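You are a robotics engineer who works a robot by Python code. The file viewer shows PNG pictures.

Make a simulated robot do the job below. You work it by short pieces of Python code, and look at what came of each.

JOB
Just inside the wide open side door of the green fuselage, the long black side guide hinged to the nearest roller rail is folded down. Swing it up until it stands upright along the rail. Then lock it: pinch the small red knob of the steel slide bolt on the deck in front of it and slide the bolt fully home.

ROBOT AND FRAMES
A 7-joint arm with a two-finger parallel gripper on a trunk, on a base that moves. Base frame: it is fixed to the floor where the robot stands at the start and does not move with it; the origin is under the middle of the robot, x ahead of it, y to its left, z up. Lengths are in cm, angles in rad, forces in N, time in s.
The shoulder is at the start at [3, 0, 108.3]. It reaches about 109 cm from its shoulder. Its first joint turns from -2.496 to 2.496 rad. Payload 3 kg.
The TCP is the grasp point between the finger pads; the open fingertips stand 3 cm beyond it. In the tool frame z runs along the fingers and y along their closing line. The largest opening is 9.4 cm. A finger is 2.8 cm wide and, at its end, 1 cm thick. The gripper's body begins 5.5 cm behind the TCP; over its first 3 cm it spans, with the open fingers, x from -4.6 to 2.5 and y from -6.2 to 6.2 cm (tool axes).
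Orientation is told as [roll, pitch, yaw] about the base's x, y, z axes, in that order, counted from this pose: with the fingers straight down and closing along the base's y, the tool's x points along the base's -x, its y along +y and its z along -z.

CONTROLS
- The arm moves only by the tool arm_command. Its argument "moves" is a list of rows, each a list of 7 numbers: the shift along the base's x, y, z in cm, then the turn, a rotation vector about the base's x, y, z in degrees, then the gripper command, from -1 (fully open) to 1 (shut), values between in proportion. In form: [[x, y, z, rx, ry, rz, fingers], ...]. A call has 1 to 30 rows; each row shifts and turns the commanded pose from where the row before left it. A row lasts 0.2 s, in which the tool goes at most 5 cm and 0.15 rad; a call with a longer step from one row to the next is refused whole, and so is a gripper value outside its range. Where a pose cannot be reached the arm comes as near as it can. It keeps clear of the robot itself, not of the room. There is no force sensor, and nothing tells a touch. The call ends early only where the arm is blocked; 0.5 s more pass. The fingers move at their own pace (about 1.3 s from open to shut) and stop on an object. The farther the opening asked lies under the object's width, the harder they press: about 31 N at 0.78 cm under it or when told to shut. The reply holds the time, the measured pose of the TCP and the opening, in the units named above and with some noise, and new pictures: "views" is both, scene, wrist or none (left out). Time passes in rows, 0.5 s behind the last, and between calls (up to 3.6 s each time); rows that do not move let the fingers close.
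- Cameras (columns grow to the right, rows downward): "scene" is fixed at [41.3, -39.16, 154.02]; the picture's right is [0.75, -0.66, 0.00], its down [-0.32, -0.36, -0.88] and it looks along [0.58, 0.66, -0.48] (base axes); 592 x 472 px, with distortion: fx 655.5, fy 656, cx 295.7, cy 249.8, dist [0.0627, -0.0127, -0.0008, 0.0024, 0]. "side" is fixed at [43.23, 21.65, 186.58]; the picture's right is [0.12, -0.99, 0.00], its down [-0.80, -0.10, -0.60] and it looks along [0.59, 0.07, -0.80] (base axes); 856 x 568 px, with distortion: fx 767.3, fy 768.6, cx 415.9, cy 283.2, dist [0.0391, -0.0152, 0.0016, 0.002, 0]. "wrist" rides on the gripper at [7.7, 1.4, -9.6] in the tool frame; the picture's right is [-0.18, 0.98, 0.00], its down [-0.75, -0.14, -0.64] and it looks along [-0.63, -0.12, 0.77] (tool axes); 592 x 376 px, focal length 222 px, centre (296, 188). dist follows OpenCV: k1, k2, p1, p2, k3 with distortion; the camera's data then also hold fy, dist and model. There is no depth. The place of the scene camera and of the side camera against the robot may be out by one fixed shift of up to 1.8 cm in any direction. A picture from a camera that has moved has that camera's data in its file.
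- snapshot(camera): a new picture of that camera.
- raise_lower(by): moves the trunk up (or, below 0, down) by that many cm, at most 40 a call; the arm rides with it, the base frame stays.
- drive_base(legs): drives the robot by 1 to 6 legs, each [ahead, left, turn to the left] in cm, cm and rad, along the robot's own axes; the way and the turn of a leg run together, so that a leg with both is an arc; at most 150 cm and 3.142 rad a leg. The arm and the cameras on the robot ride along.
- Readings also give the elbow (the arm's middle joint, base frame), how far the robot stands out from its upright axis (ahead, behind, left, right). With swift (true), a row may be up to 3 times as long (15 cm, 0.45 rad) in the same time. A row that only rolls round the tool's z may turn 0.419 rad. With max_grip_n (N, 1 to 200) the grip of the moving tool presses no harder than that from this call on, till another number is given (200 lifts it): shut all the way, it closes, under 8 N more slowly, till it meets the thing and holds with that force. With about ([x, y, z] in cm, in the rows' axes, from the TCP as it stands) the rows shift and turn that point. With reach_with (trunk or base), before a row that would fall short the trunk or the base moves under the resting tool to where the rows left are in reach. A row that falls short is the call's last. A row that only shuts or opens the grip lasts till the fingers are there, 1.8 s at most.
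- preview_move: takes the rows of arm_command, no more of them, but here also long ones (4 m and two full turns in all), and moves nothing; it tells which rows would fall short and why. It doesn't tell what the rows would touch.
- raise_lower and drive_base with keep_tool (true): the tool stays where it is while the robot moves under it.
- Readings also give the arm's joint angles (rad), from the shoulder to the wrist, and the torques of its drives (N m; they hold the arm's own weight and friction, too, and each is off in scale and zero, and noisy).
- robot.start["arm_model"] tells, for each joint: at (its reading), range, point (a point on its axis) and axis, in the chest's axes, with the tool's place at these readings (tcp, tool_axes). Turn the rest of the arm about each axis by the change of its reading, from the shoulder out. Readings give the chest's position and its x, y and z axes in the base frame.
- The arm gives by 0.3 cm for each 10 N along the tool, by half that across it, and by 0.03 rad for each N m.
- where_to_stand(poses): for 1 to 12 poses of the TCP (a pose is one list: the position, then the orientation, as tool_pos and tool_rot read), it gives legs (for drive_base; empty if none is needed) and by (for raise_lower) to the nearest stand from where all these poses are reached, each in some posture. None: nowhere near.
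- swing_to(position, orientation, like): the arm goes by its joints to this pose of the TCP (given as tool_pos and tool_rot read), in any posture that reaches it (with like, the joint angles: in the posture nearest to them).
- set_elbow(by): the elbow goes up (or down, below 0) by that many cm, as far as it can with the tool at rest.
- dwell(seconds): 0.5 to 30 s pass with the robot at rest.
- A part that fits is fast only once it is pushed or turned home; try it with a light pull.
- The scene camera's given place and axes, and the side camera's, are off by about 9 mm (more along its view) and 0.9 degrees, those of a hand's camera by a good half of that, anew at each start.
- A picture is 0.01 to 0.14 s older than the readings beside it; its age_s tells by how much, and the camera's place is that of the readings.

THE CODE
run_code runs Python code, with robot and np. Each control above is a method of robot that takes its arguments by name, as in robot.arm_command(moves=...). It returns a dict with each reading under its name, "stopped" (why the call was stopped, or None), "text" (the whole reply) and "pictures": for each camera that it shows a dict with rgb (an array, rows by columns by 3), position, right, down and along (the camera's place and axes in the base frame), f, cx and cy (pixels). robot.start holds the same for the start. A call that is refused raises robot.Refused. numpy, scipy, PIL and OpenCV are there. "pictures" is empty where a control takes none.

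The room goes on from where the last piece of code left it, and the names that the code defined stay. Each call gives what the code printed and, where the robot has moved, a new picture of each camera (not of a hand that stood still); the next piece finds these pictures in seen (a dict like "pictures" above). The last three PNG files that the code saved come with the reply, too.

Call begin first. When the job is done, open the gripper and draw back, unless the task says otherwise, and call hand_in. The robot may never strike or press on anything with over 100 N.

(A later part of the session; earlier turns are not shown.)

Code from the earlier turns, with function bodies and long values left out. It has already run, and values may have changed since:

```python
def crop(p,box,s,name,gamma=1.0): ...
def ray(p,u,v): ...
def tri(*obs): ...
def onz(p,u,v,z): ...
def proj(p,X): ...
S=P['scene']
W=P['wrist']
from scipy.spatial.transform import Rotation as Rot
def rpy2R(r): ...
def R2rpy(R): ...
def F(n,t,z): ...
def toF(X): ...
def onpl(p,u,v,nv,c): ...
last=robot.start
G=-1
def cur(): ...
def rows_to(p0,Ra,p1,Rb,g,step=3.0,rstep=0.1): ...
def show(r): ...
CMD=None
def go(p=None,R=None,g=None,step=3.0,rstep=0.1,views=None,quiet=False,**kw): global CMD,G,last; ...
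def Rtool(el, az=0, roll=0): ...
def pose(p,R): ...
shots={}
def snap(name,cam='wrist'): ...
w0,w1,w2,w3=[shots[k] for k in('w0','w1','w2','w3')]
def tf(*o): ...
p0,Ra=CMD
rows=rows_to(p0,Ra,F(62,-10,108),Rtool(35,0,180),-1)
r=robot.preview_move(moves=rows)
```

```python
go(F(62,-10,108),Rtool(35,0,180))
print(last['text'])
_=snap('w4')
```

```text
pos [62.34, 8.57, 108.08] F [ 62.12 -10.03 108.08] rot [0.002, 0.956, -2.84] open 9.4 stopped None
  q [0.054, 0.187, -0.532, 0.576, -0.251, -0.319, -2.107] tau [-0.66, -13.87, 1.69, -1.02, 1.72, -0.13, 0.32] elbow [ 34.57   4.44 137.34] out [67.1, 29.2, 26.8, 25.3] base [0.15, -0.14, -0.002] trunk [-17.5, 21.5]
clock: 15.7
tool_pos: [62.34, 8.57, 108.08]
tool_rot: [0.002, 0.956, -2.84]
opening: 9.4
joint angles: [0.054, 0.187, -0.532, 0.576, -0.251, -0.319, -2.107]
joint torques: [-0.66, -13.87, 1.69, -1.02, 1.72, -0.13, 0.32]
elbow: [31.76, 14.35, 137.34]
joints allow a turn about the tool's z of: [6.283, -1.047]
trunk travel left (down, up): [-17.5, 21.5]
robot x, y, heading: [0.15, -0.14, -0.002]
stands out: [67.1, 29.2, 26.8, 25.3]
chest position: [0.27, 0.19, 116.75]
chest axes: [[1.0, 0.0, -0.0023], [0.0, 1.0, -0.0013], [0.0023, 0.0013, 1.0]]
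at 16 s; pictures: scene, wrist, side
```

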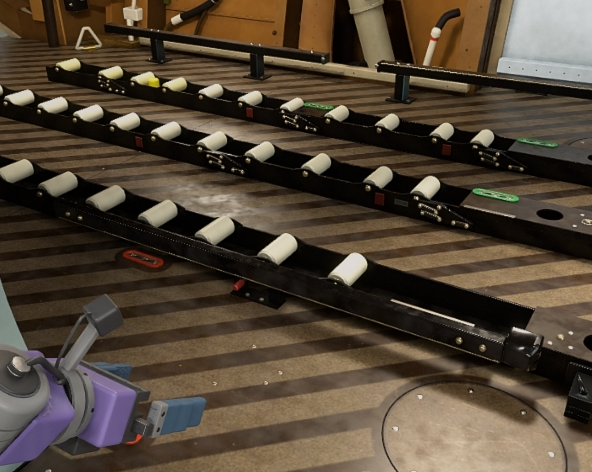

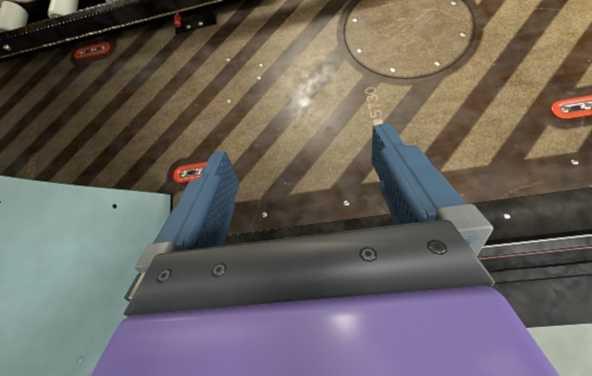

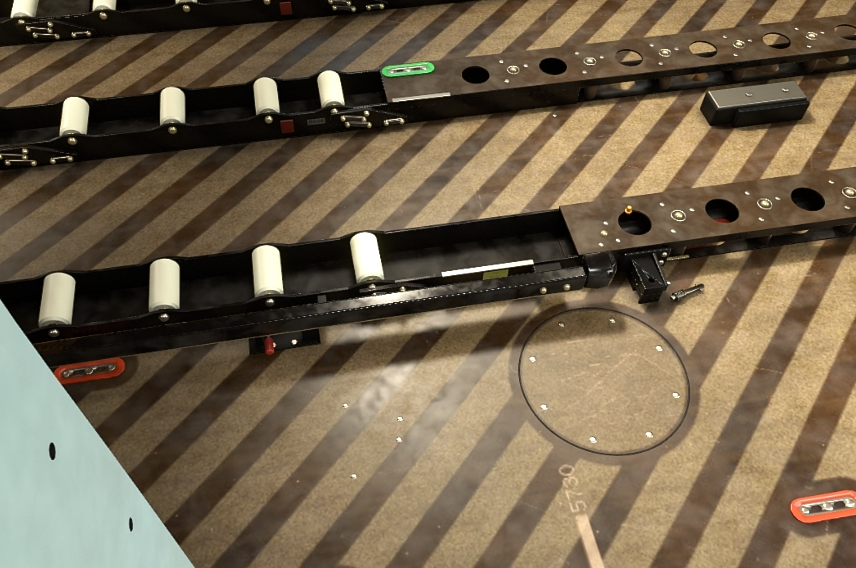

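```python
go(np.array([60,-3,108.]),Rtool(35,-17,180))
tg=F(20,-7,0)
last=robot.drive_base(legs=[[float(tg[0]),float(tg[1]),0.297]]);CMD=None
print(last['text']);show(last)
```

```text
pos [59.9, -3.17, 108.13] F [ 56.36 -20.54 108.13] rot [-0.001, 0.954, 3.136] open 9.4 stopped None
  q [0.105, 0.183, -0.499, 0.618, -0.129, -0.311, -2.121] tau [0.67, -13.09, 0.63, 0.91, 1.68, -0.17, 0.36] elbow [ 34.48   0.68 138.02] out [63.2, 29.2, 26.8, 25.3] base [0.15, -0.15, -0.002] trunk [-17.5, 21.5]
clock: 18.9
tool_pos: [79.21, 17.3, 107.97]
tool_rot: [-0.001, 0.953, -2.842]
opening: 9.4
joint angles: [0.106, 0.183, -0.499, 0.616, -0.127, -0.311, -2.121]
joint torques: [-0.55, -14.01, 0.71, -0.89, 1.7, -0.13, 0.3]
elbow: [48.94, 22.67, 137.88]
trunk travel left (down, up): [-17.4, 21.6]
robot x, y, heading: [20.79, 1.86, 0.312]
stands out: [63.4, 29.1, 26.9, 26.0]
chest position: [21.24, 2.47, 116.68]
chest axes: [[0.9537, 0.3008, -0.0027], [-0.3008, 0.9537, -0.0002], [0.0025, 0.001, 1.0]]
pos [79.21, 17.3, 107.97] F [ 80.81  -6.61 107.97] rot [-0.001, 0.953, -2.842] open 9.4 stopped None
  q [0.106, 0.183, -0.499, 0.616, -0.127, -0.311, -2.121] tau [-0.55, -14.01, 0.71, -0.89, 1.7, -0.13, 0.3] elbow [ 53.43   7.37 137.88] out [63.4, 29.1, 26.9, 26.0] base [20.79, 1.86, 0.312] trunk [-17.4, 21.6]
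at 19 s; pictures: scene, wrist, side
```

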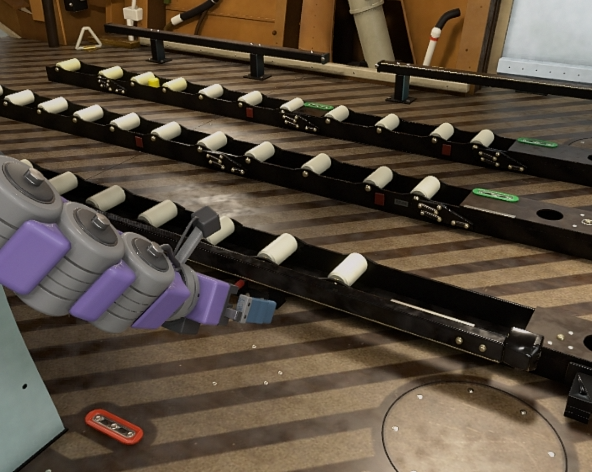

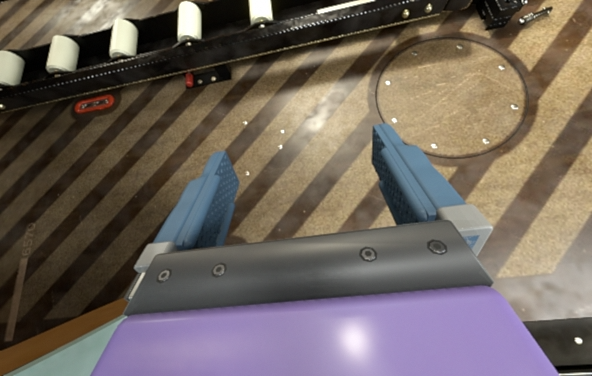

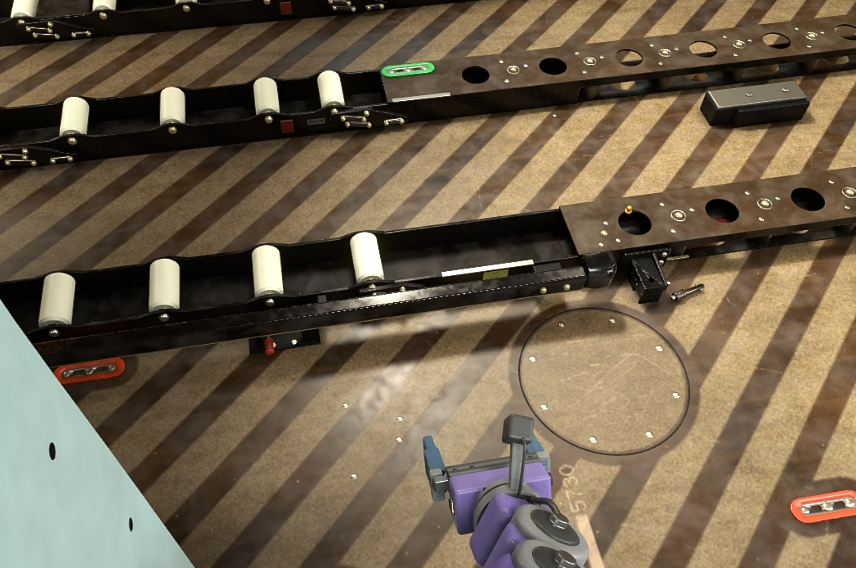

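```python
snap('w5')
go(F(105,8,98),Rtool(15,10,180))
crop(snap('w6'),(0,0,592,260),2.5,'a.png',0.6)
go(F(108,-18,98),Rtool(15,0,180))
crop(snap('w7'),(0,0,592,260),2.5,'b.png',0.6)
```

```text
pos [94.78, 34.87, 99.64] F [100.83   5.64  99.64] rot [-0.011, 1.251, -2.711] open 9.4 stopped None
  q [0.304, 0.403, -0.4, 0.353, 0.309, -0.258, -3.009] tau [-0.26, -17.65, 1.38, -3.82, 0.67, -0.78, 0.34] elbow [ 65.95   2.28 126.03] out [84.3, 29.1, 26.9, 26.0] base [20.78, 1.88, 0.312] trunk [-17.4, 21.6]
pos [105.43, 11.18, 99.6] F [104.09 -20.13  99.6 ] rot [-0.021, 1.248, -2.887] open 9.4 stopped None
  q [0.628, 0.443, -0.288, 0.291, -0.129, -0.218, -2.922] tau [0.02, -19.58, 0.54, -4.34, 0.76, -0.77, 0.37] elbow [ 66.89 -17.11 124.66] out [86.7, 29.1, 26.9, 26.0] base [20.77, 1.88, 0.312] trunk [-17.4, 21.6]
at 25 s; pictures: scene, wrist, side, a.png, b.png
```

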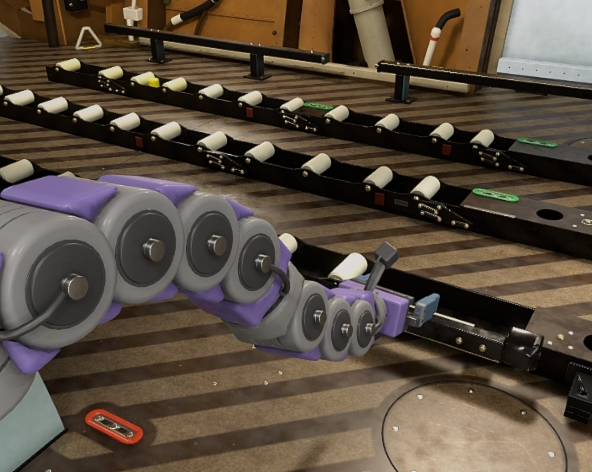

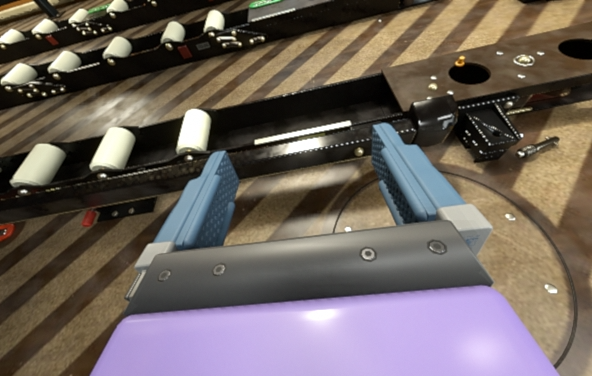

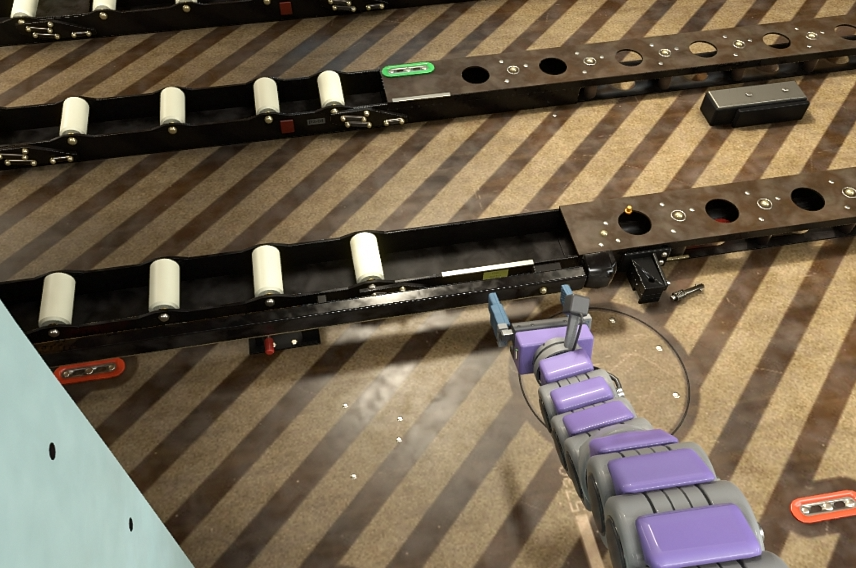

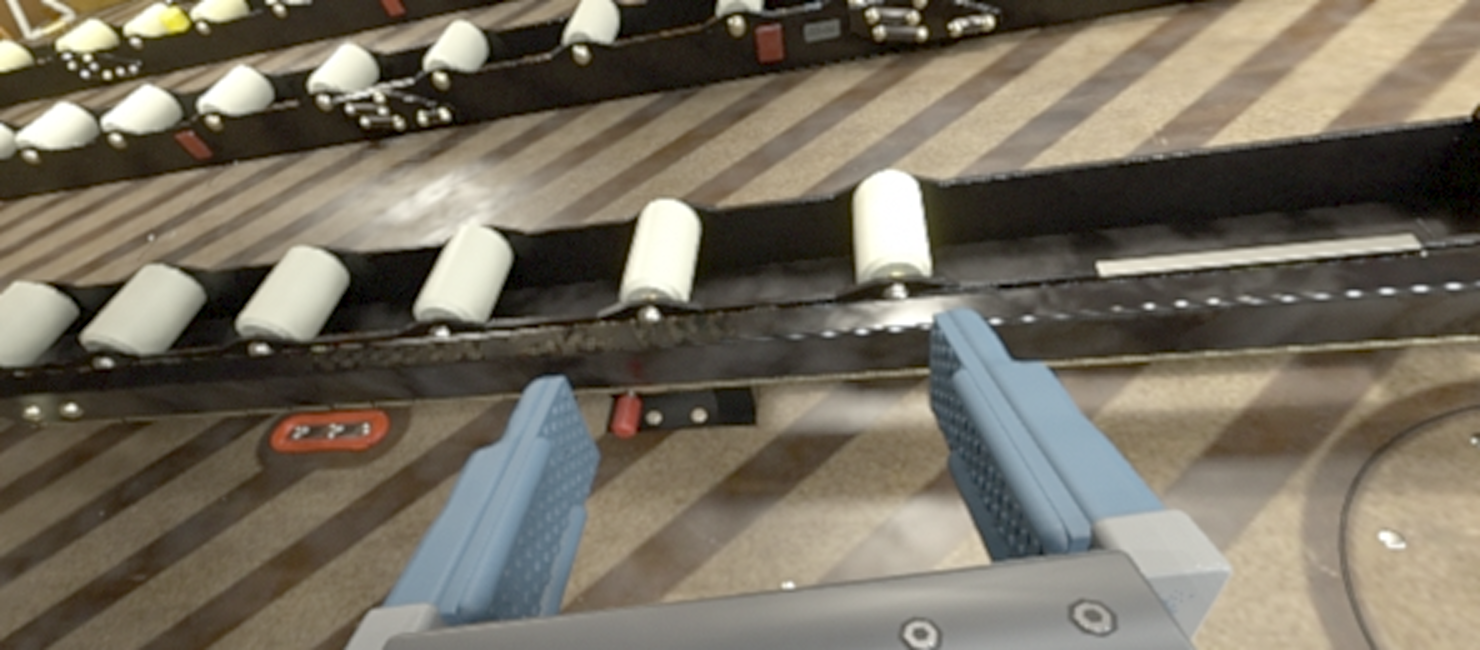

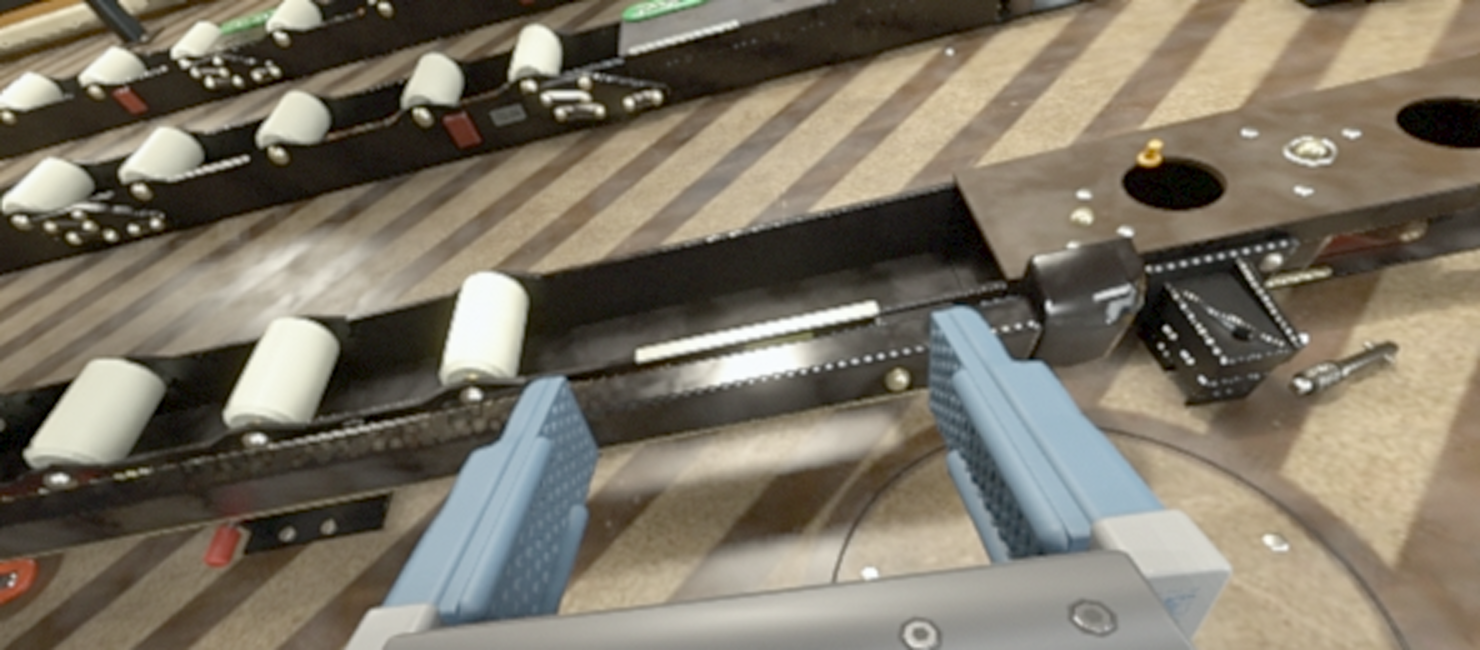

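```python
print(last['text'])
w4,w5,w6,w7=[shots[k] for k in('w4','w5','w6','w7')]
def s(p,u,v,k=2.5): return (p,(u+0.5)/k-0.5,(v+0.5)/k-0.5)
print('knob end',tf(s(w6,624,428),s(w7,216,558),(w5,189,84)))
print('knob base',tf(s(w6,630,398),s(w7,230,528)))
print('screwL',tf(s(w6,654,417),s(w7,287,534),(w5,200.5,81)))
print('screwR',tf(s(w6,699,414),s(w7,329,527),(w5,213,78)))
print('plate FR',tf(s(w6,756,424),s(w7,383,528),(w5,231,78)))
print('roller1 bolt',tf(s(w6,897,290),s(w7,472,395)))
print('roller2 bolt',tf(s(w6,650,314),s(w7,257,440)))
print('roller3 bolt',tf(s(w6,441,331),s(w7,59,479)))
print('white L',tf(s(w6,1098,270),s(w7,637,357)))
print('white R',tf(s(w6,1420,243),s(w7,877,310)))
print('rivet',tf(s(w7,898,379),(w5,406,14)))
crop(w5,(296,0,592,100),5,'a.png',0.5)
crop(w5,(0,20,296,140),5,'b.png',0.5)
```

```text
clock: 24.9
tool_pos: [105.43, 11.18, 99.6]
tool_rot: [-0.021, 1.248, -2.887]
opening: 9.4
joint angles: [0.628, 0.443, -0.288, 0.291, -0.129, -0.218, -2.922]
joint torques: [0.02, -19.58, 0.54, -4.34, 0.76, -0.77, 0.37]
elbow: [68.97, 3.19, 124.66]
joints allow a turn about the tool's z of: [6.283, 0.0]
trunk travel left (down, up): [-17.4, 21.6]
robot x, y, heading: [20.77, 1.88, 0.312]
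stands out: [86.7, 29.1, 26.9, 26.0]
chest position: [21.29, 2.36, 116.87]
chest axes: [[0.9537, 0.3006, -0.0032], [-0.3006, 0.9537, 0.0008], [0.0033, 0.0002, 1.0]]
knob end (array([104.39,  50.7 ,  81.96]), array([114.65,  17.96,  81.96]), [0.13, 0.03, 0.13])
knob base (array([106.58,  51.16,  82.2 ]), array([116.88,  17.76,  82.2 ]), [0.12, 0.12])
screwL (array([107.8,  51.2,  78.5]), array([118.06,  17.45,  78.5 ]), [0.09, 0.12, 0.04])
screwR (array([108.9 ,  48.09,  78.39]), array([118.2 ,  14.15,  78.39]), [0.13, 0.2, 0.15])
plate FR (array([109.57,  43.87,  77.85]), array([117.61,   9.92,  77.85]), [0.03, 0.15, 0.14])
roller1 bolt (array([118.03,  36.18,  83.72]), array([1.2345e+02, 9.0000e-02, 8.3720e+01]), [0.16, 0.16])
roller2 bolt (array([112.86,  52.25,  83.61]), array([123.2 ,  16.97,  83.61]), [0.15, 0.15])
roller3 bolt (array([107.75,  68.11,  83.79]), array([122.96,  33.63,  83.79]), [0.17, 0.17])
white L (array([121.99,  24.94,  83.67]), array([123.95, -11.82,  83.67]), [0.07, 0.07])
white R (array([126.54,   9.62,  83.82]), array([123.82, -27.8 ,  83.82]), [0.06, 0.06])
rivet (array([119.98,   7.92,  84.98]), array([117.05, -27.5 ,  84.98]), [0.03, 0.03])
at 25 s; pictures: a.png, b.png
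```

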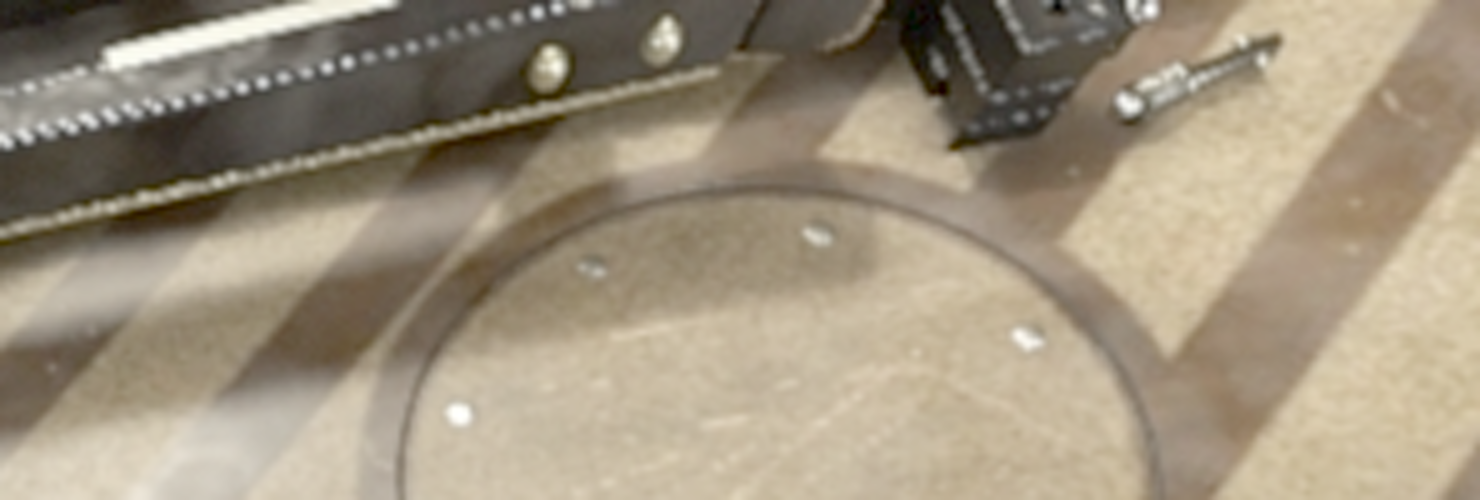

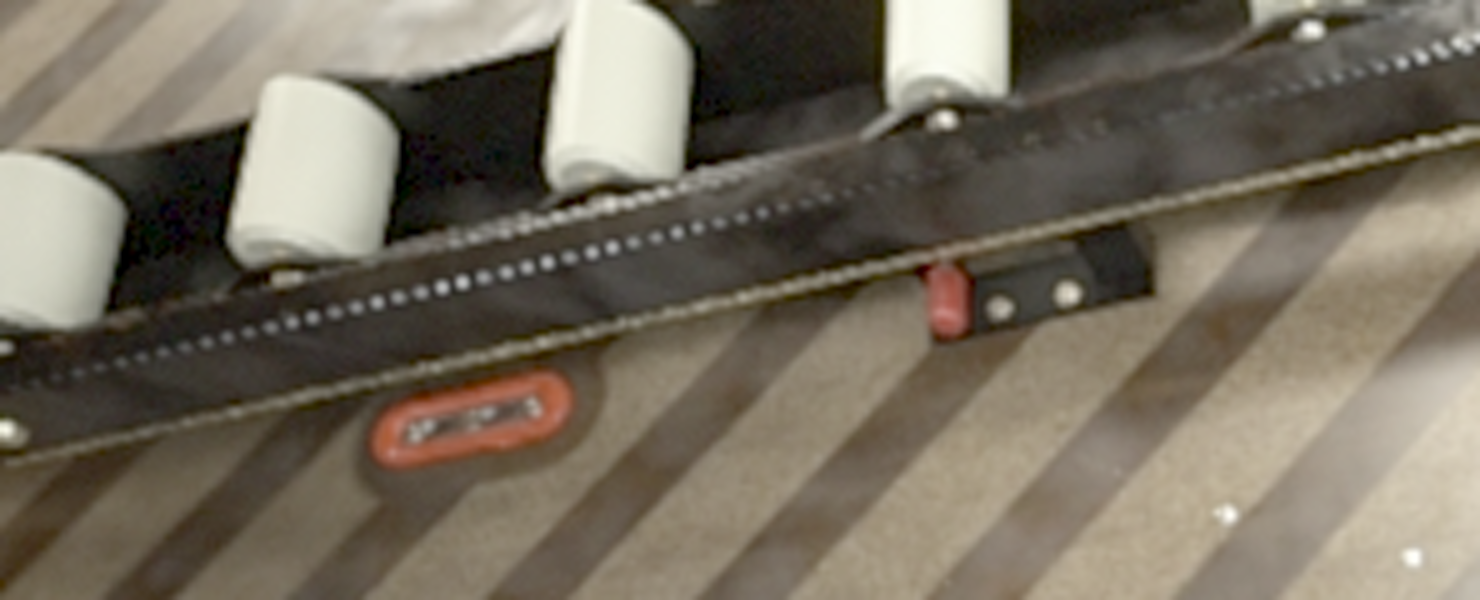

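```python
def go(p=None,R=None,g=None,step=3.0,rstep=0.1,views=None,quiet=False,sync=True,**kw):
    global last,G,CMD
    p0,Ra=CMD if CMD is not None else cur()
    if g is not None:G=g
    p=p0 if p is None else np.array(p,float);R=Ra if R is None else R
    rows=rows_to(p0,Ra,p,R,G,step,rstep)
    ok=True
    for i in range(0,len(rows),30):
        k=dict(kw)
        if views and i+30>=len(rows):k['views']=views
        last=robot.arm_command(moves=rows[i:i+30],**k)
        if last['stopped']: ok=False;print(last['text']);break
    pc,Rc=cur();e=np.linalg.norm(pc-p);er=Rot.from_matrix(Rc@R.T).magnitude()
    CMD=(p,R) if ok else None
    if e>0.6 or er>0.03:
        print('OFF by',toF(pc-p),round(er,3))
        if sync: CMD=None;ok=False
    if not quiet or not ok: show(last)
    return ok
def prev(p,R):
    p0,Ra=CMD if CMD is not None else cur()
    t=robot.preview_move(moves=rows_to(p0,Ra,p,R,G,5,0.15)[:30])['text'];print(t);return t
CMD=None
go(F(92,-14,100),Rtool(35,0,200))
go(F(92,-14,100),Rtool(35,0,280),rstep=0.14)
go(F(92,-14,100),Rtool(35,0,0),rstep=0.14)
prev(F(100,-14,86),Rtool(38,0,0))
```

```text
pos [91.9, 13.36, 100.0] F [ 91.79 -14.09 100.  ] rot [-0.446, 0.882, 2.877] open 9.4 stopped None
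  q [0.419, 0.323, -0.281, 0.457, -0.176, -0.236, -2.37] tau [-0.37, -17.6, -0.01, -3.25, 1.06, -0.52, 0.28] elbow [ 63.83  -8.44 134.12] out [75.4, 29.1, 26.9, 26.0] base [20.76, 1.87, 0.312] trunk [-17.4, 21.6]
pos [91.88, 13.35, 100.1] F [ 91.77 -14.1  100.1 ] rot [-0.945, -0.137, 1.762] open 9.4 stopped None
  q [0.052, 0.318, 0.248, 0.457, -0.347, -0.19, -1.602] tau [0.0, -17.44, -3.0, -2.27, 0.17, -0.69, 0.38] elbow [ 62.07 -16.16 134.09] out [76.9, 29.1, 26.9, 26.0] base [20.78, 1.88, 0.312] trunk [-18.7, 20.3]
pos [91.96, 13.36, 99.94] F [ 91.85 -14.11  99.94] rot [0.008, -0.957, 0.292] open 9.4 stopped None
  q [-0.168, 0.309, 0.518, 0.422, -0.45, -0.148, -0.471] tau [0.12, -15.34, -5.33, -2.25, 0.12, -0.6, 0.28] elbow [ 59.74 -18.2  131.59] out [74.4, 29.1, 26.9, 26.0] base [20.78, 1.88, 0.312] trunk [-17.9, 21.1]
every row is in reach
at 32 s; pictures: scene, wrist, side
```

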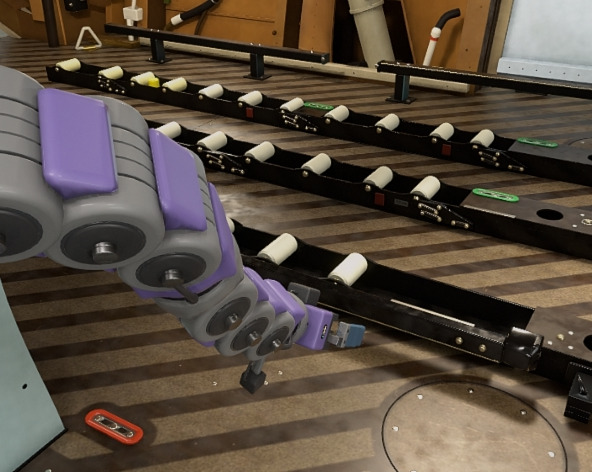

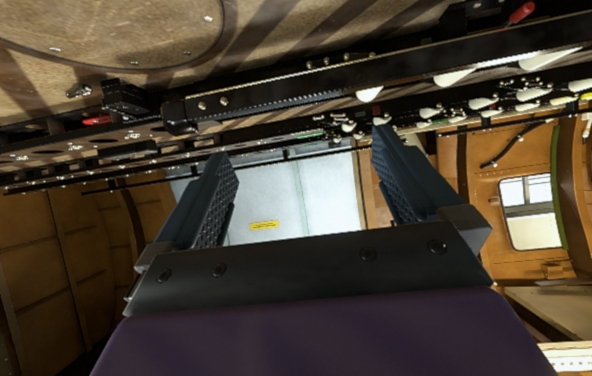

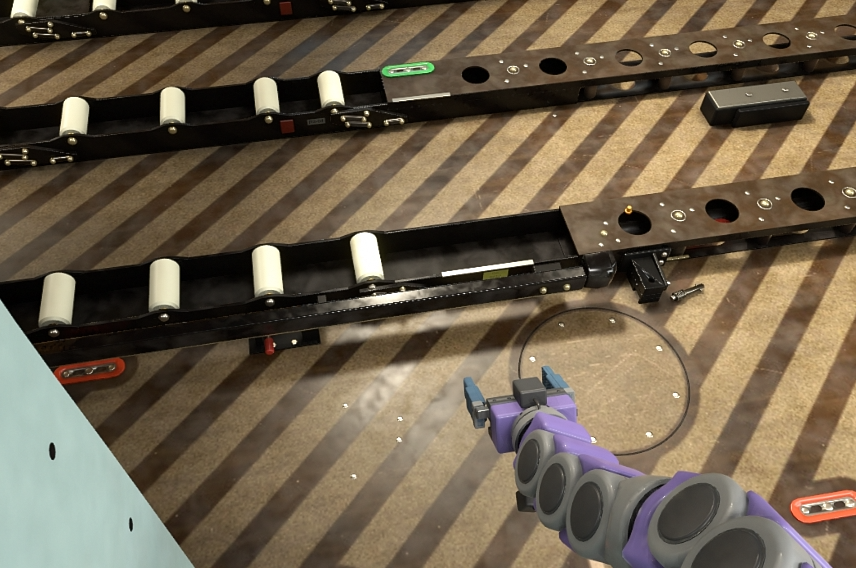

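```python
def rot180(p): return np.ascontiguousarray(p['rgb'][::-1,::-1])
go(F(102,-20,85),Rtool(42,0,0))
crop(rot180(snap('w8')),(0,130,592,300),2.5,'a.png',0.5)
print(toF(shots['w8']['position']))
go(F(101,8,85),Rtool(42,10,0))
crop(rot180(snap('w9')),(0,130,592,300),2.5,'b.png',0.5)
print(toF(shots['w9']['position']))
```

```text
pos [103.36, 10.41, 85.03] F [101.89 -20.26  85.03] rot [0.003, -0.831, 0.292] open 9.4 stopped None
  q [0.337, 0.527, -0.04, 0.215, -0.997, -0.072, 0.82] tau [-0.42, -21.61, -0.98, -4.14, 0.71, -0.28, 0.32] elbow [ 70.03 -16.82 118.15] out [84.4, 29.1, 26.9, 26.0] base [20.78, 1.89, 0.312] trunk [-17.6, 21.4]
[ 89.65 -18.89  85.77]
pos [94.03, 37.07, 84.93] F [100.76   7.96  84.93] rot [0.002, -0.829, 0.473] open 9.4 stopped None
  q [-0.382, 0.511, 0.192, 0.248, -0.524, -0.08, 0.387] tau [-0.42, -19.89, -1.05, -3.66, 0.67, -0.56, 0.3] elbow [ 69.73   4.04 119.  ] out [84.3, 29.1, 26.9, 26.0] base [20.78, 1.87, 0.312] trunk [-17.6, 21.4]
[88.46  7.14 85.74]
at 37 s; pictures: scene, wrist, side, a.png, b.png
```

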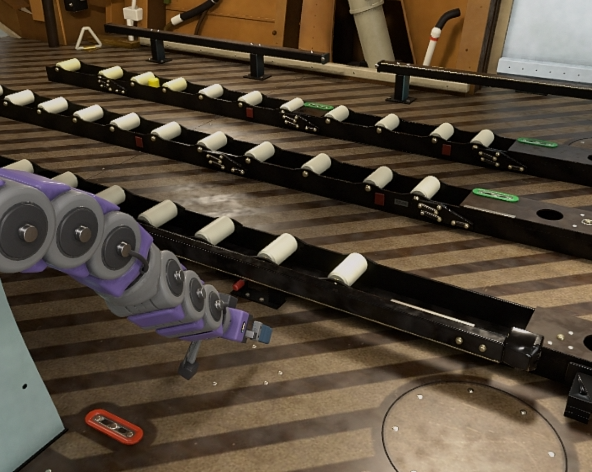

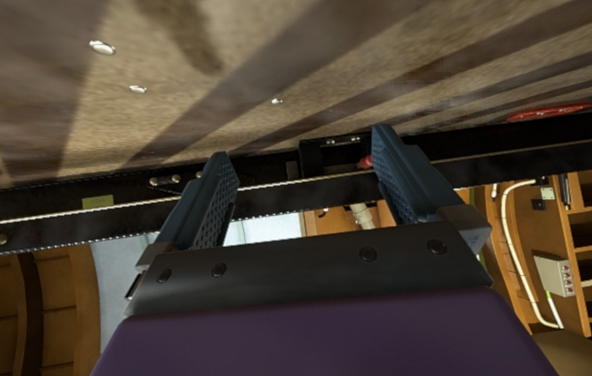

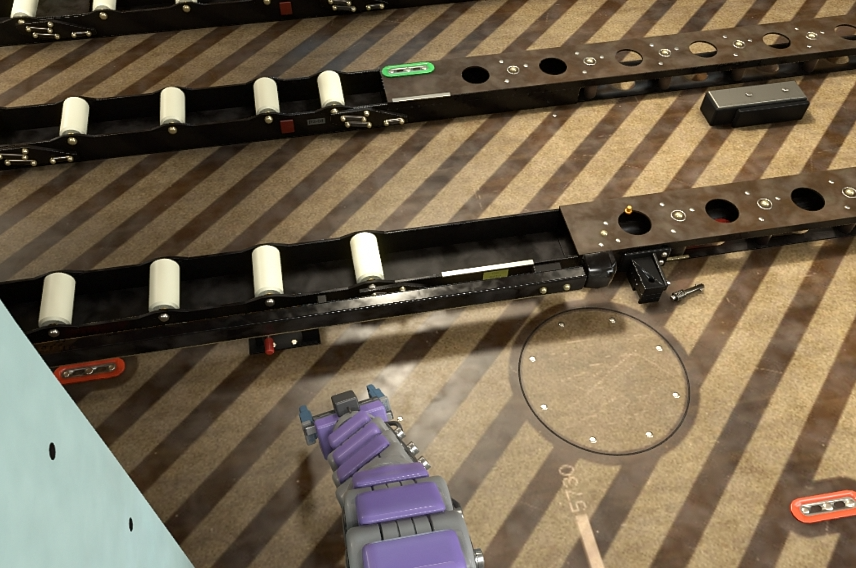

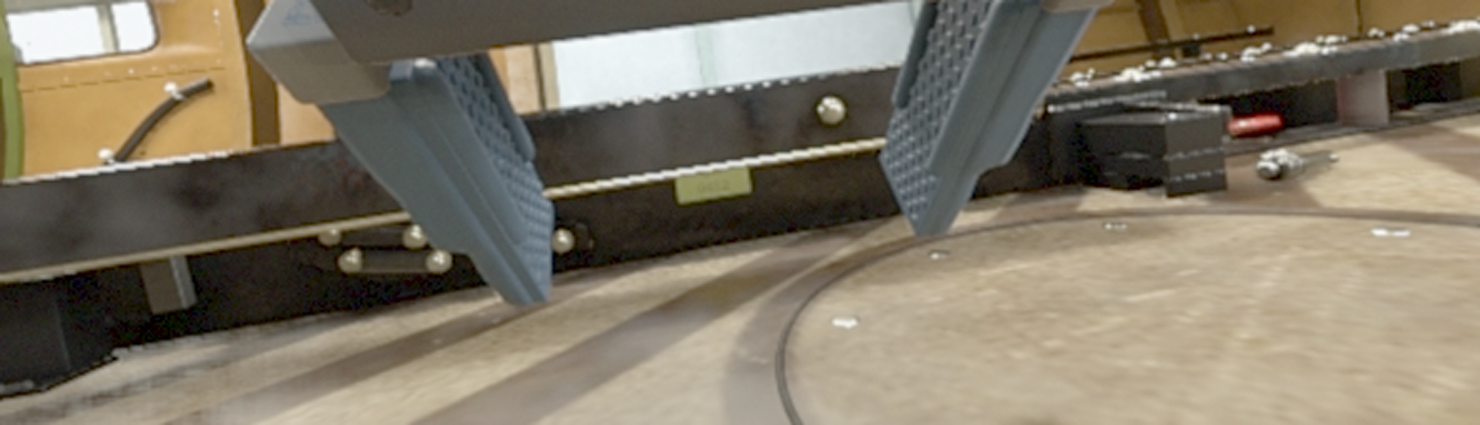

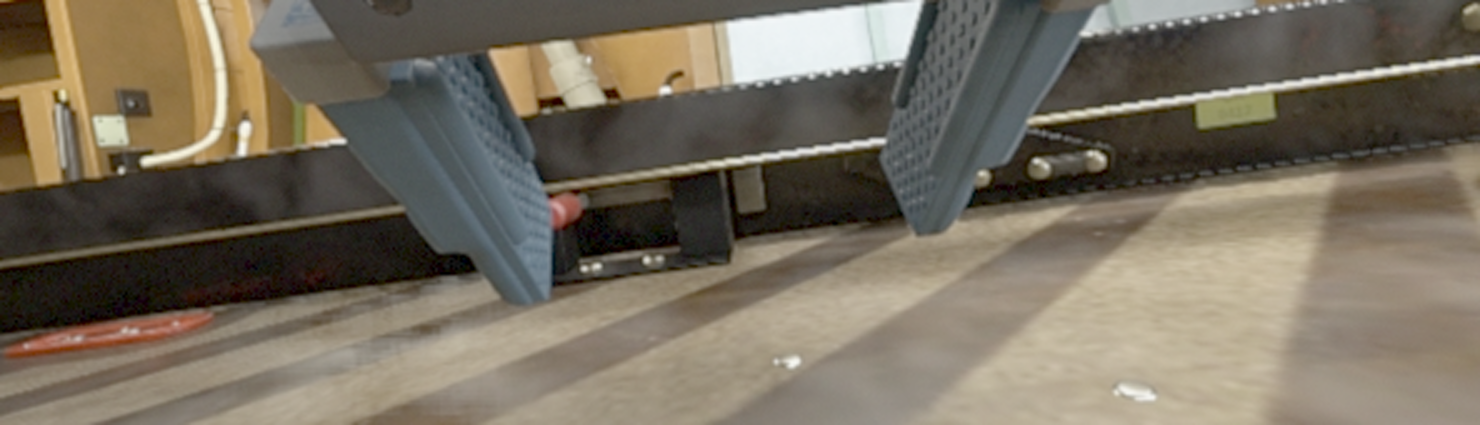

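```python
w8,w9=shots['w8'],shots['w9']
def sr(p,u,v,k=2.5,x0=0,y0=130): return (p,591-((u+0.5)/k-0.5+x0),375-((v+0.5)/k-0.5+y0))
print('lug bottom front right',tf(sr(w8,183,309),sr(w9,765,209)))
print('lug bottom front left',tf(sr(w8,152,313),sr(w9,739,213)))
print('label BL',tf(sr(w8,678,205),sr(w9,1198,129)))
print('rivet',tf(sr(w8,831,109),s(w7,898,379),(w5,406,14)))
print('post FR bottom',tf(sr(w8,70,375),sr(w9,731,262)))
def plane(p,u,v):
    o,d=ray(p,u,v);nn=np.cross(d,T2);nn/=np.linalg.norm(nn);return nn,o
a2=np.radians(17.8);T2=np.array([-np.sin(a2),np.cos(a2),0]);N2=np.array([np.cos(a2),np.sin(a2),0])
def line(*obs):
    A=[];b=[]
    for p,u,v in obs:
        nn,o=plane(p,u,v);A.append([nn@N2,nn[2]]);b.append(nn@o)
    x=np.linalg.lstsq(np.array(A),np.array(b),rcond=None)[0];return x.round(2),(np.array(A)@x-b).round(2)
print('top front',line(sr(w8,700,92),sr(w9,800,75),sr(w9,200,162),s(w6,1200,303),s(w7,800,371),s(w6,800,337)))
print('bottom front',line(sr(w8,700,168),sr(w9,800,152),sr(w9,200,238),s(w6,1200,354),s(w7,750,415),s(w6,800,381)))
for name,ob in {'top back w6':s(w6,1200,274),'top back w7':s(w7,750,342)}.items():
    print(name,[toF(onz(*ob,z)) for z in (86,86.5,87)])
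go(F(105,-33,85),Rtool(42,0,0))
crop(rot180(snap('w10')),(100,130,492,300),4,'a.png',0.5)
```

```text
lug bottom front right (array([114.89,  43.64,  79.68]), array([122.63,   8.14,  79.68]), [0.05, 0.05])
lug bottom front left (array([114.57,  45.27,  79.66]), array([122.8 ,   9.79,  79.66]), [0.0, 0.0])
label BL (array([123.93,  18.26,  80.9 ]), array([123.85, -18.77,  80.9 ]), [0.09, 0.09])
rivet (array([119.54,   8.06,  85.41]), array([116.67, -27.24,  85.41]), [0.21, 0.17, 0.07])
post FR bottom (array([110.68,  44.62,  77.9 ]), array([118.89,  10.31,  77.9 ]), [0.22, 0.22])
top front (array([116.74,  87.23]), array([ 0.07, -0.07,  0.01, -0.12,  0.1 ,  0.01]))
bottom front (array([117.08,  83.33]), array([-0.08, -0.08,  0.15,  0.07, -0.22,  0.16]))
top back w6 [array([120.46, -15.19,  86.  ]), array([119.92, -14.81,  86.5 ]), array([119.37, -14.42,  87.  ])]
top back w7 [array([120.92, -19.69,  86.  ]), array([120.42, -19.73,  86.5 ]), array([119.92, -19.77,  87.  ])]
OFF by [-0.42  1.3  -0.03] 0.011
pos [109.28, 0.26, 84.97] F [104.58 -31.7   84.97] rot [0.007, -0.832, 0.3] open 9.4 stopped None
  q [0.485, 0.635, -0.031, 0.019, -2.443, -0.159, 2.192] tau [0.24, -21.93, -1.68, -5.3, 0.95, 0.0, 0.42] elbow [ 68.09 -24.91 111.02] out [86.8, 29.1, 26.9, 35.1] base [20.78, 1.87, 0.312] trunk [-18.4, 20.6]
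at 41 s; pictures: scene, wrist, side, a.png
```

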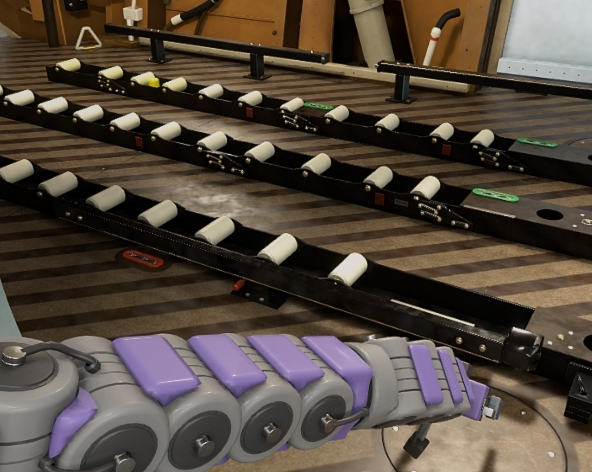

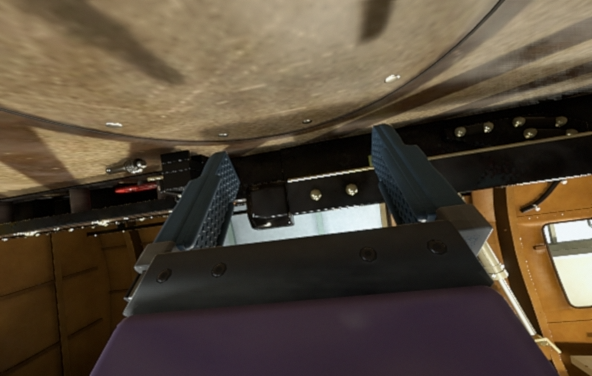

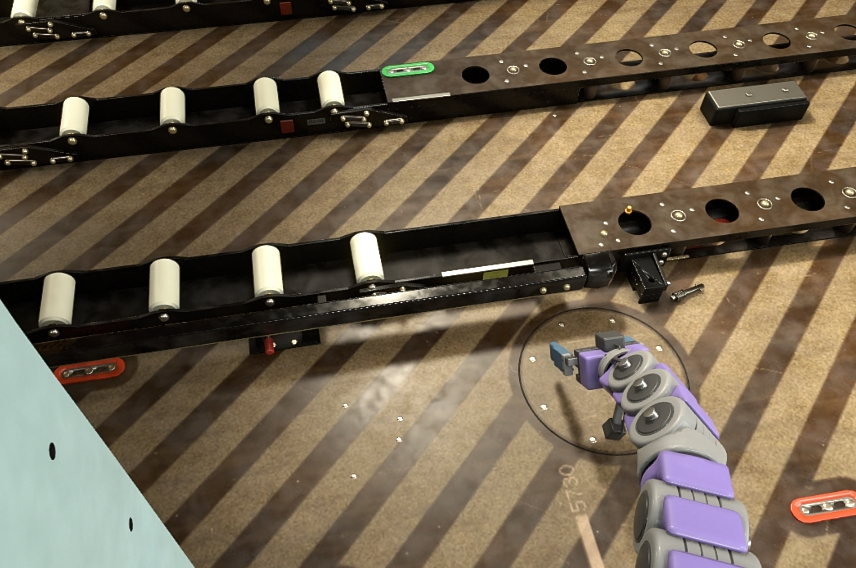

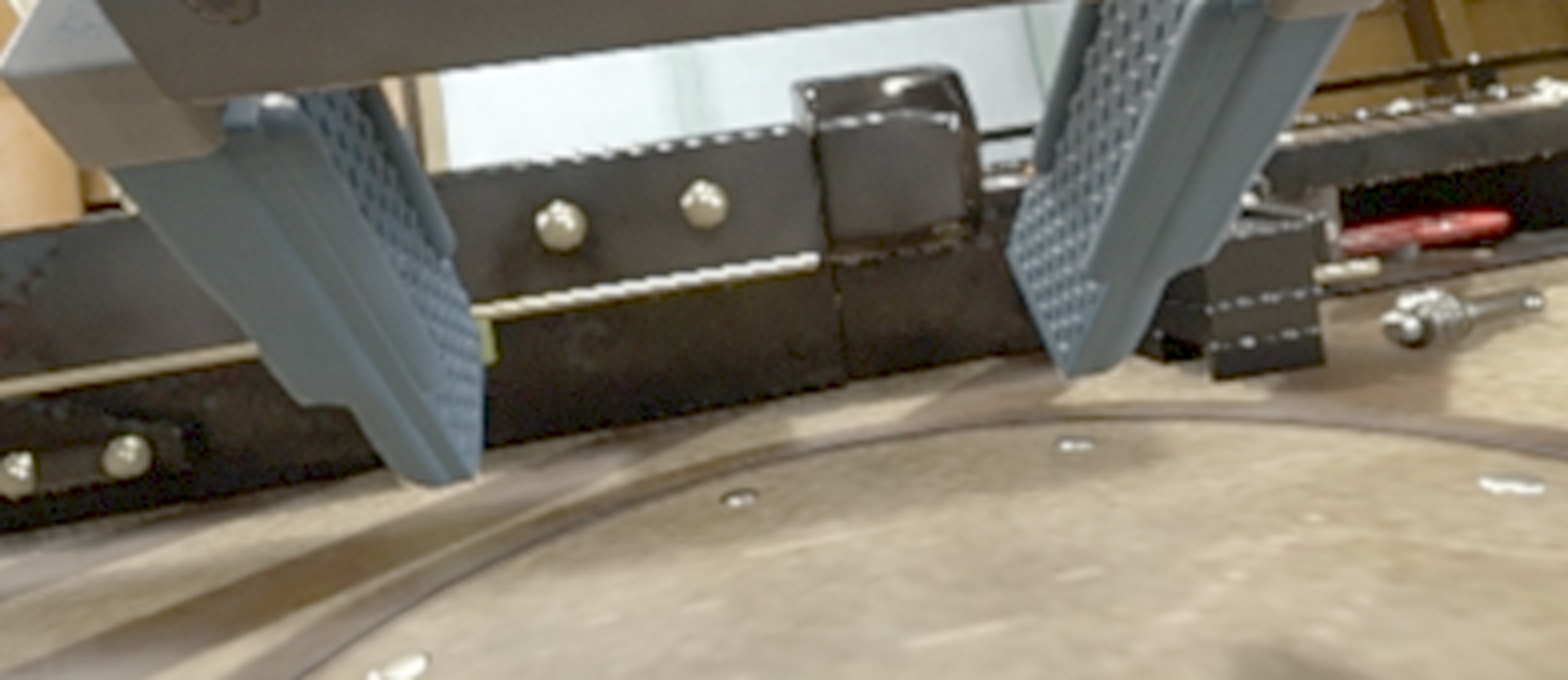

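```python
go(F(88,-15,97),Rtool(45,0,0))
for el in (15,25,35,45):
    ps=[pose(F(116,-5,82),Rtool(el,0,0)),pose(F(121.5,-5,90),Rtool(el,0,0))]
    r=robot.where_to_stand(poses=ps);print(el,r['legs'],r['by'])
for n_ in (118,121,124,127,130,135):
    r=robot.where_to_stand(poses=[pose(F(n_,-5,88),Rtool(30,0,0))]);print(n_,r['legs'],r['by'])
for el in (15,25,35,45):
    ps=[pose(F(114,18,83),Rtool(el,0,0)),pose(F(114,12,83),Rtool(el,0,0))]
    r=robot.where_to_stand(poses=ps);print(el,r['legs'],r['by'])
```

```text
OFF by [ 6.78 -6.56 -4.4 ] 0.02
pos [96.94, 7.09, 92.6] F [ 94.78 -21.56  92.6 ] rot [0.004, -0.804, 0.299] open 9.4 stopped None
  q [1.19, 0.452, -0.639, 0.206, -1.618, -0.026, 1.826] tau [-0.09, -12.14, 1.38, -4.21, 0.54, 0.34, 0.41] elbow [ 60.87 -19.86 124.23] out [77.0, 29.1, 26.9, 26.0] base [20.78, 1.87, 0.312] trunk [-18.4, 20.6]
15 None None
25 [[7.5, 0.0, 0.0]] 0.0
35 None None
45 None None
118 [[7.5, 0.0, 0.0]] 0.0
121 None None
124 None None
127 None None
130 None None
135 None None
15 [[7.5, 7.5, 0.0]] 0.0
25 [[7.5, 0.0, 0.0]] 0.0
35 [[7.5, 0.0, 0.0]] 0.0
45 [[7.5, 7.5, 0.0]] 0.0
at 44 s; pictures: scene, wrist, side
```

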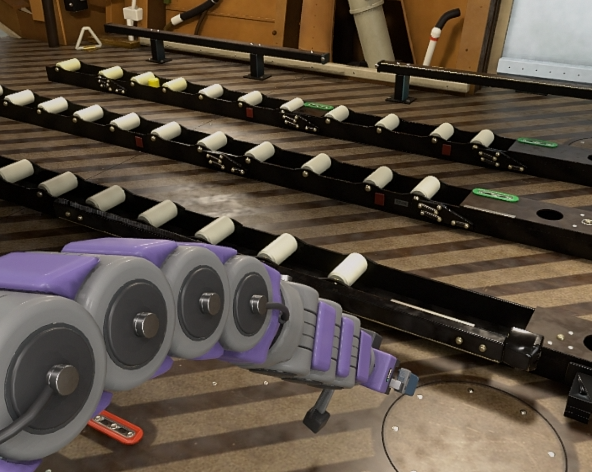

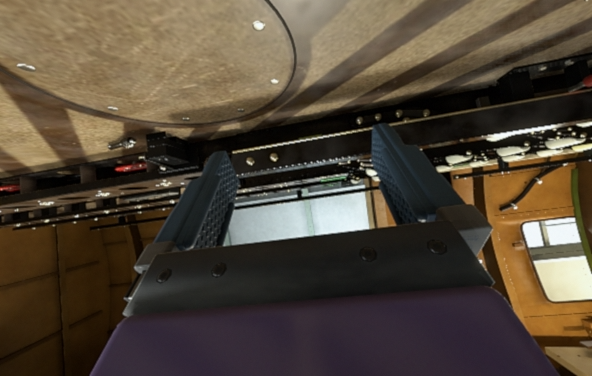

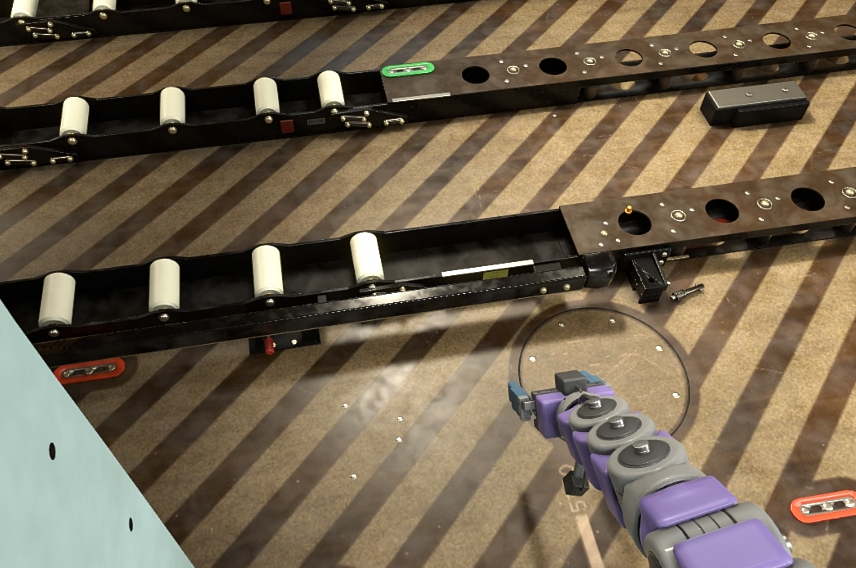

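```python
last=robot.set_elbow(by=15);CMD=None
show(last);print(last['text'])
```

```text
pos [96.69, 7.08, 92.43] F [ 94.54 -21.5   92.43] rot [0.004, -0.804, 0.299] open 9.4 stopped None
  q [0.654, 0.407, -0.295, 0.335, -0.592, -0.119, 0.642] tau [0.5, -17.51, 0.87, -2.75, 0.72, -0.55, 0.38] elbow [ 65.88 -17.66 127.66] out [76.9, 29.1, 26.9, 26.0] base [20.79, 1.87, 0.312] trunk [-18.3, 20.7]
clock: 46.1
tool_pos: [96.69, 7.08, 92.43]
tool_rot: [0.004, -0.804, 0.299]
opening: 9.4
joint angles: [0.654, 0.407, -0.295, 0.335, -0.592, -0.119, 0.642]
joint torques: [0.5, -17.51, 0.87, -2.75, 0.72, -0.55, 0.38]
elbow: [68.17, 2.37, 127.66]
out of reach, approached as far as the arm can: row 1
trunk travel left (down, up): [-18.3, 20.7]
robot x, y, heading: [20.79, 1.87, 0.312]
stands out: [76.9, 29.1, 26.9, 26.0]
chest position: [21.3, 2.35, 117.38]
chest axes: [[0.9538, 0.3006, -0.0027], [-0.3006, 0.9538, 0.0008], [0.0028, 0.0001, 1.0]]
at 46 s; pictures: scene, wrist, side
```

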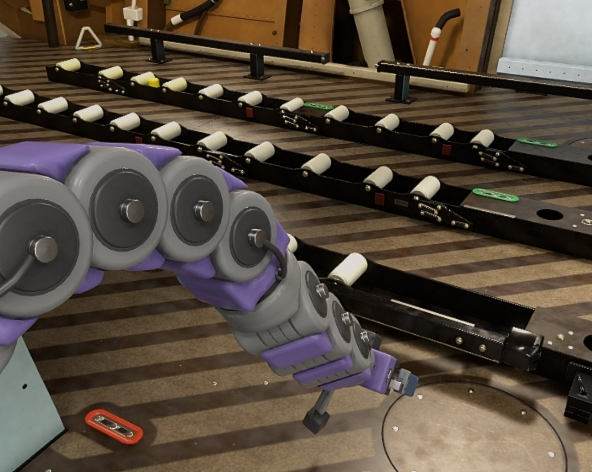

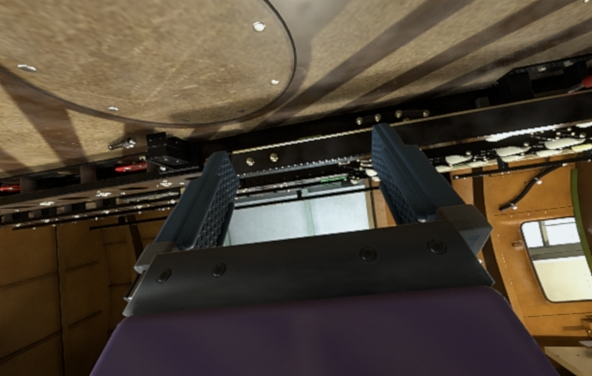

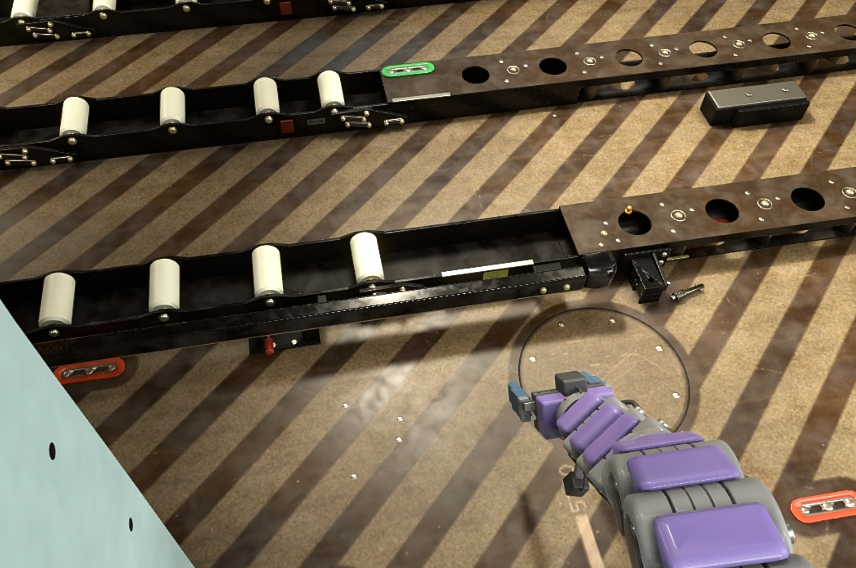

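```python
go(F(75,-12,100),Rtool(65,0,0))
go(F(62,-22,95),Rtool(88,0,-90),rstep=0.12)
crop(snap('w11'),(0,0,592,376),2,'a.png',0.6)
print(toF(shots['w11']['position']))
```

```text
pos [75.39, 10.35, 99.97] F [ 75.12 -12.14  99.97] rot [-0.002, -0.438, 0.295] open 9.4 stopped None
  q [0.248, 0.222, -0.101, 0.546, -0.876, -0.084, 0.827] tau [0.01, -15.0, -0.56, -1.56, 0.69, 0.06, 0.39] elbow [ 58.68  -8.69 142.73] out [57.0, 29.1, 26.9, 26.0] base [20.78, 1.88, 0.312] trunk [-17.5, 21.5]
pos [65.78, -2.79, 94.81] F [ 62.09 -21.9   94.81] rot [-0.037, -0.003, 1.87] open 9.4 stopped None
  q [0.283, 0.22, 0.45, 0.529, -1.435, 0.215, -1.122] tau [-0.3, -13.29, -3.96, -0.12, 0.49, 0.26, 0.36] elbow [ 49.64 -27.43 137.31] out [47.5, 29.1, 26.9, 31.1] base [20.78, 1.88, 0.312] trunk [-17.5, 21.5]
[ 60.38 -29.6  104.3 ]
at 53 s; pictures: scene, wrist, side, a.png
```

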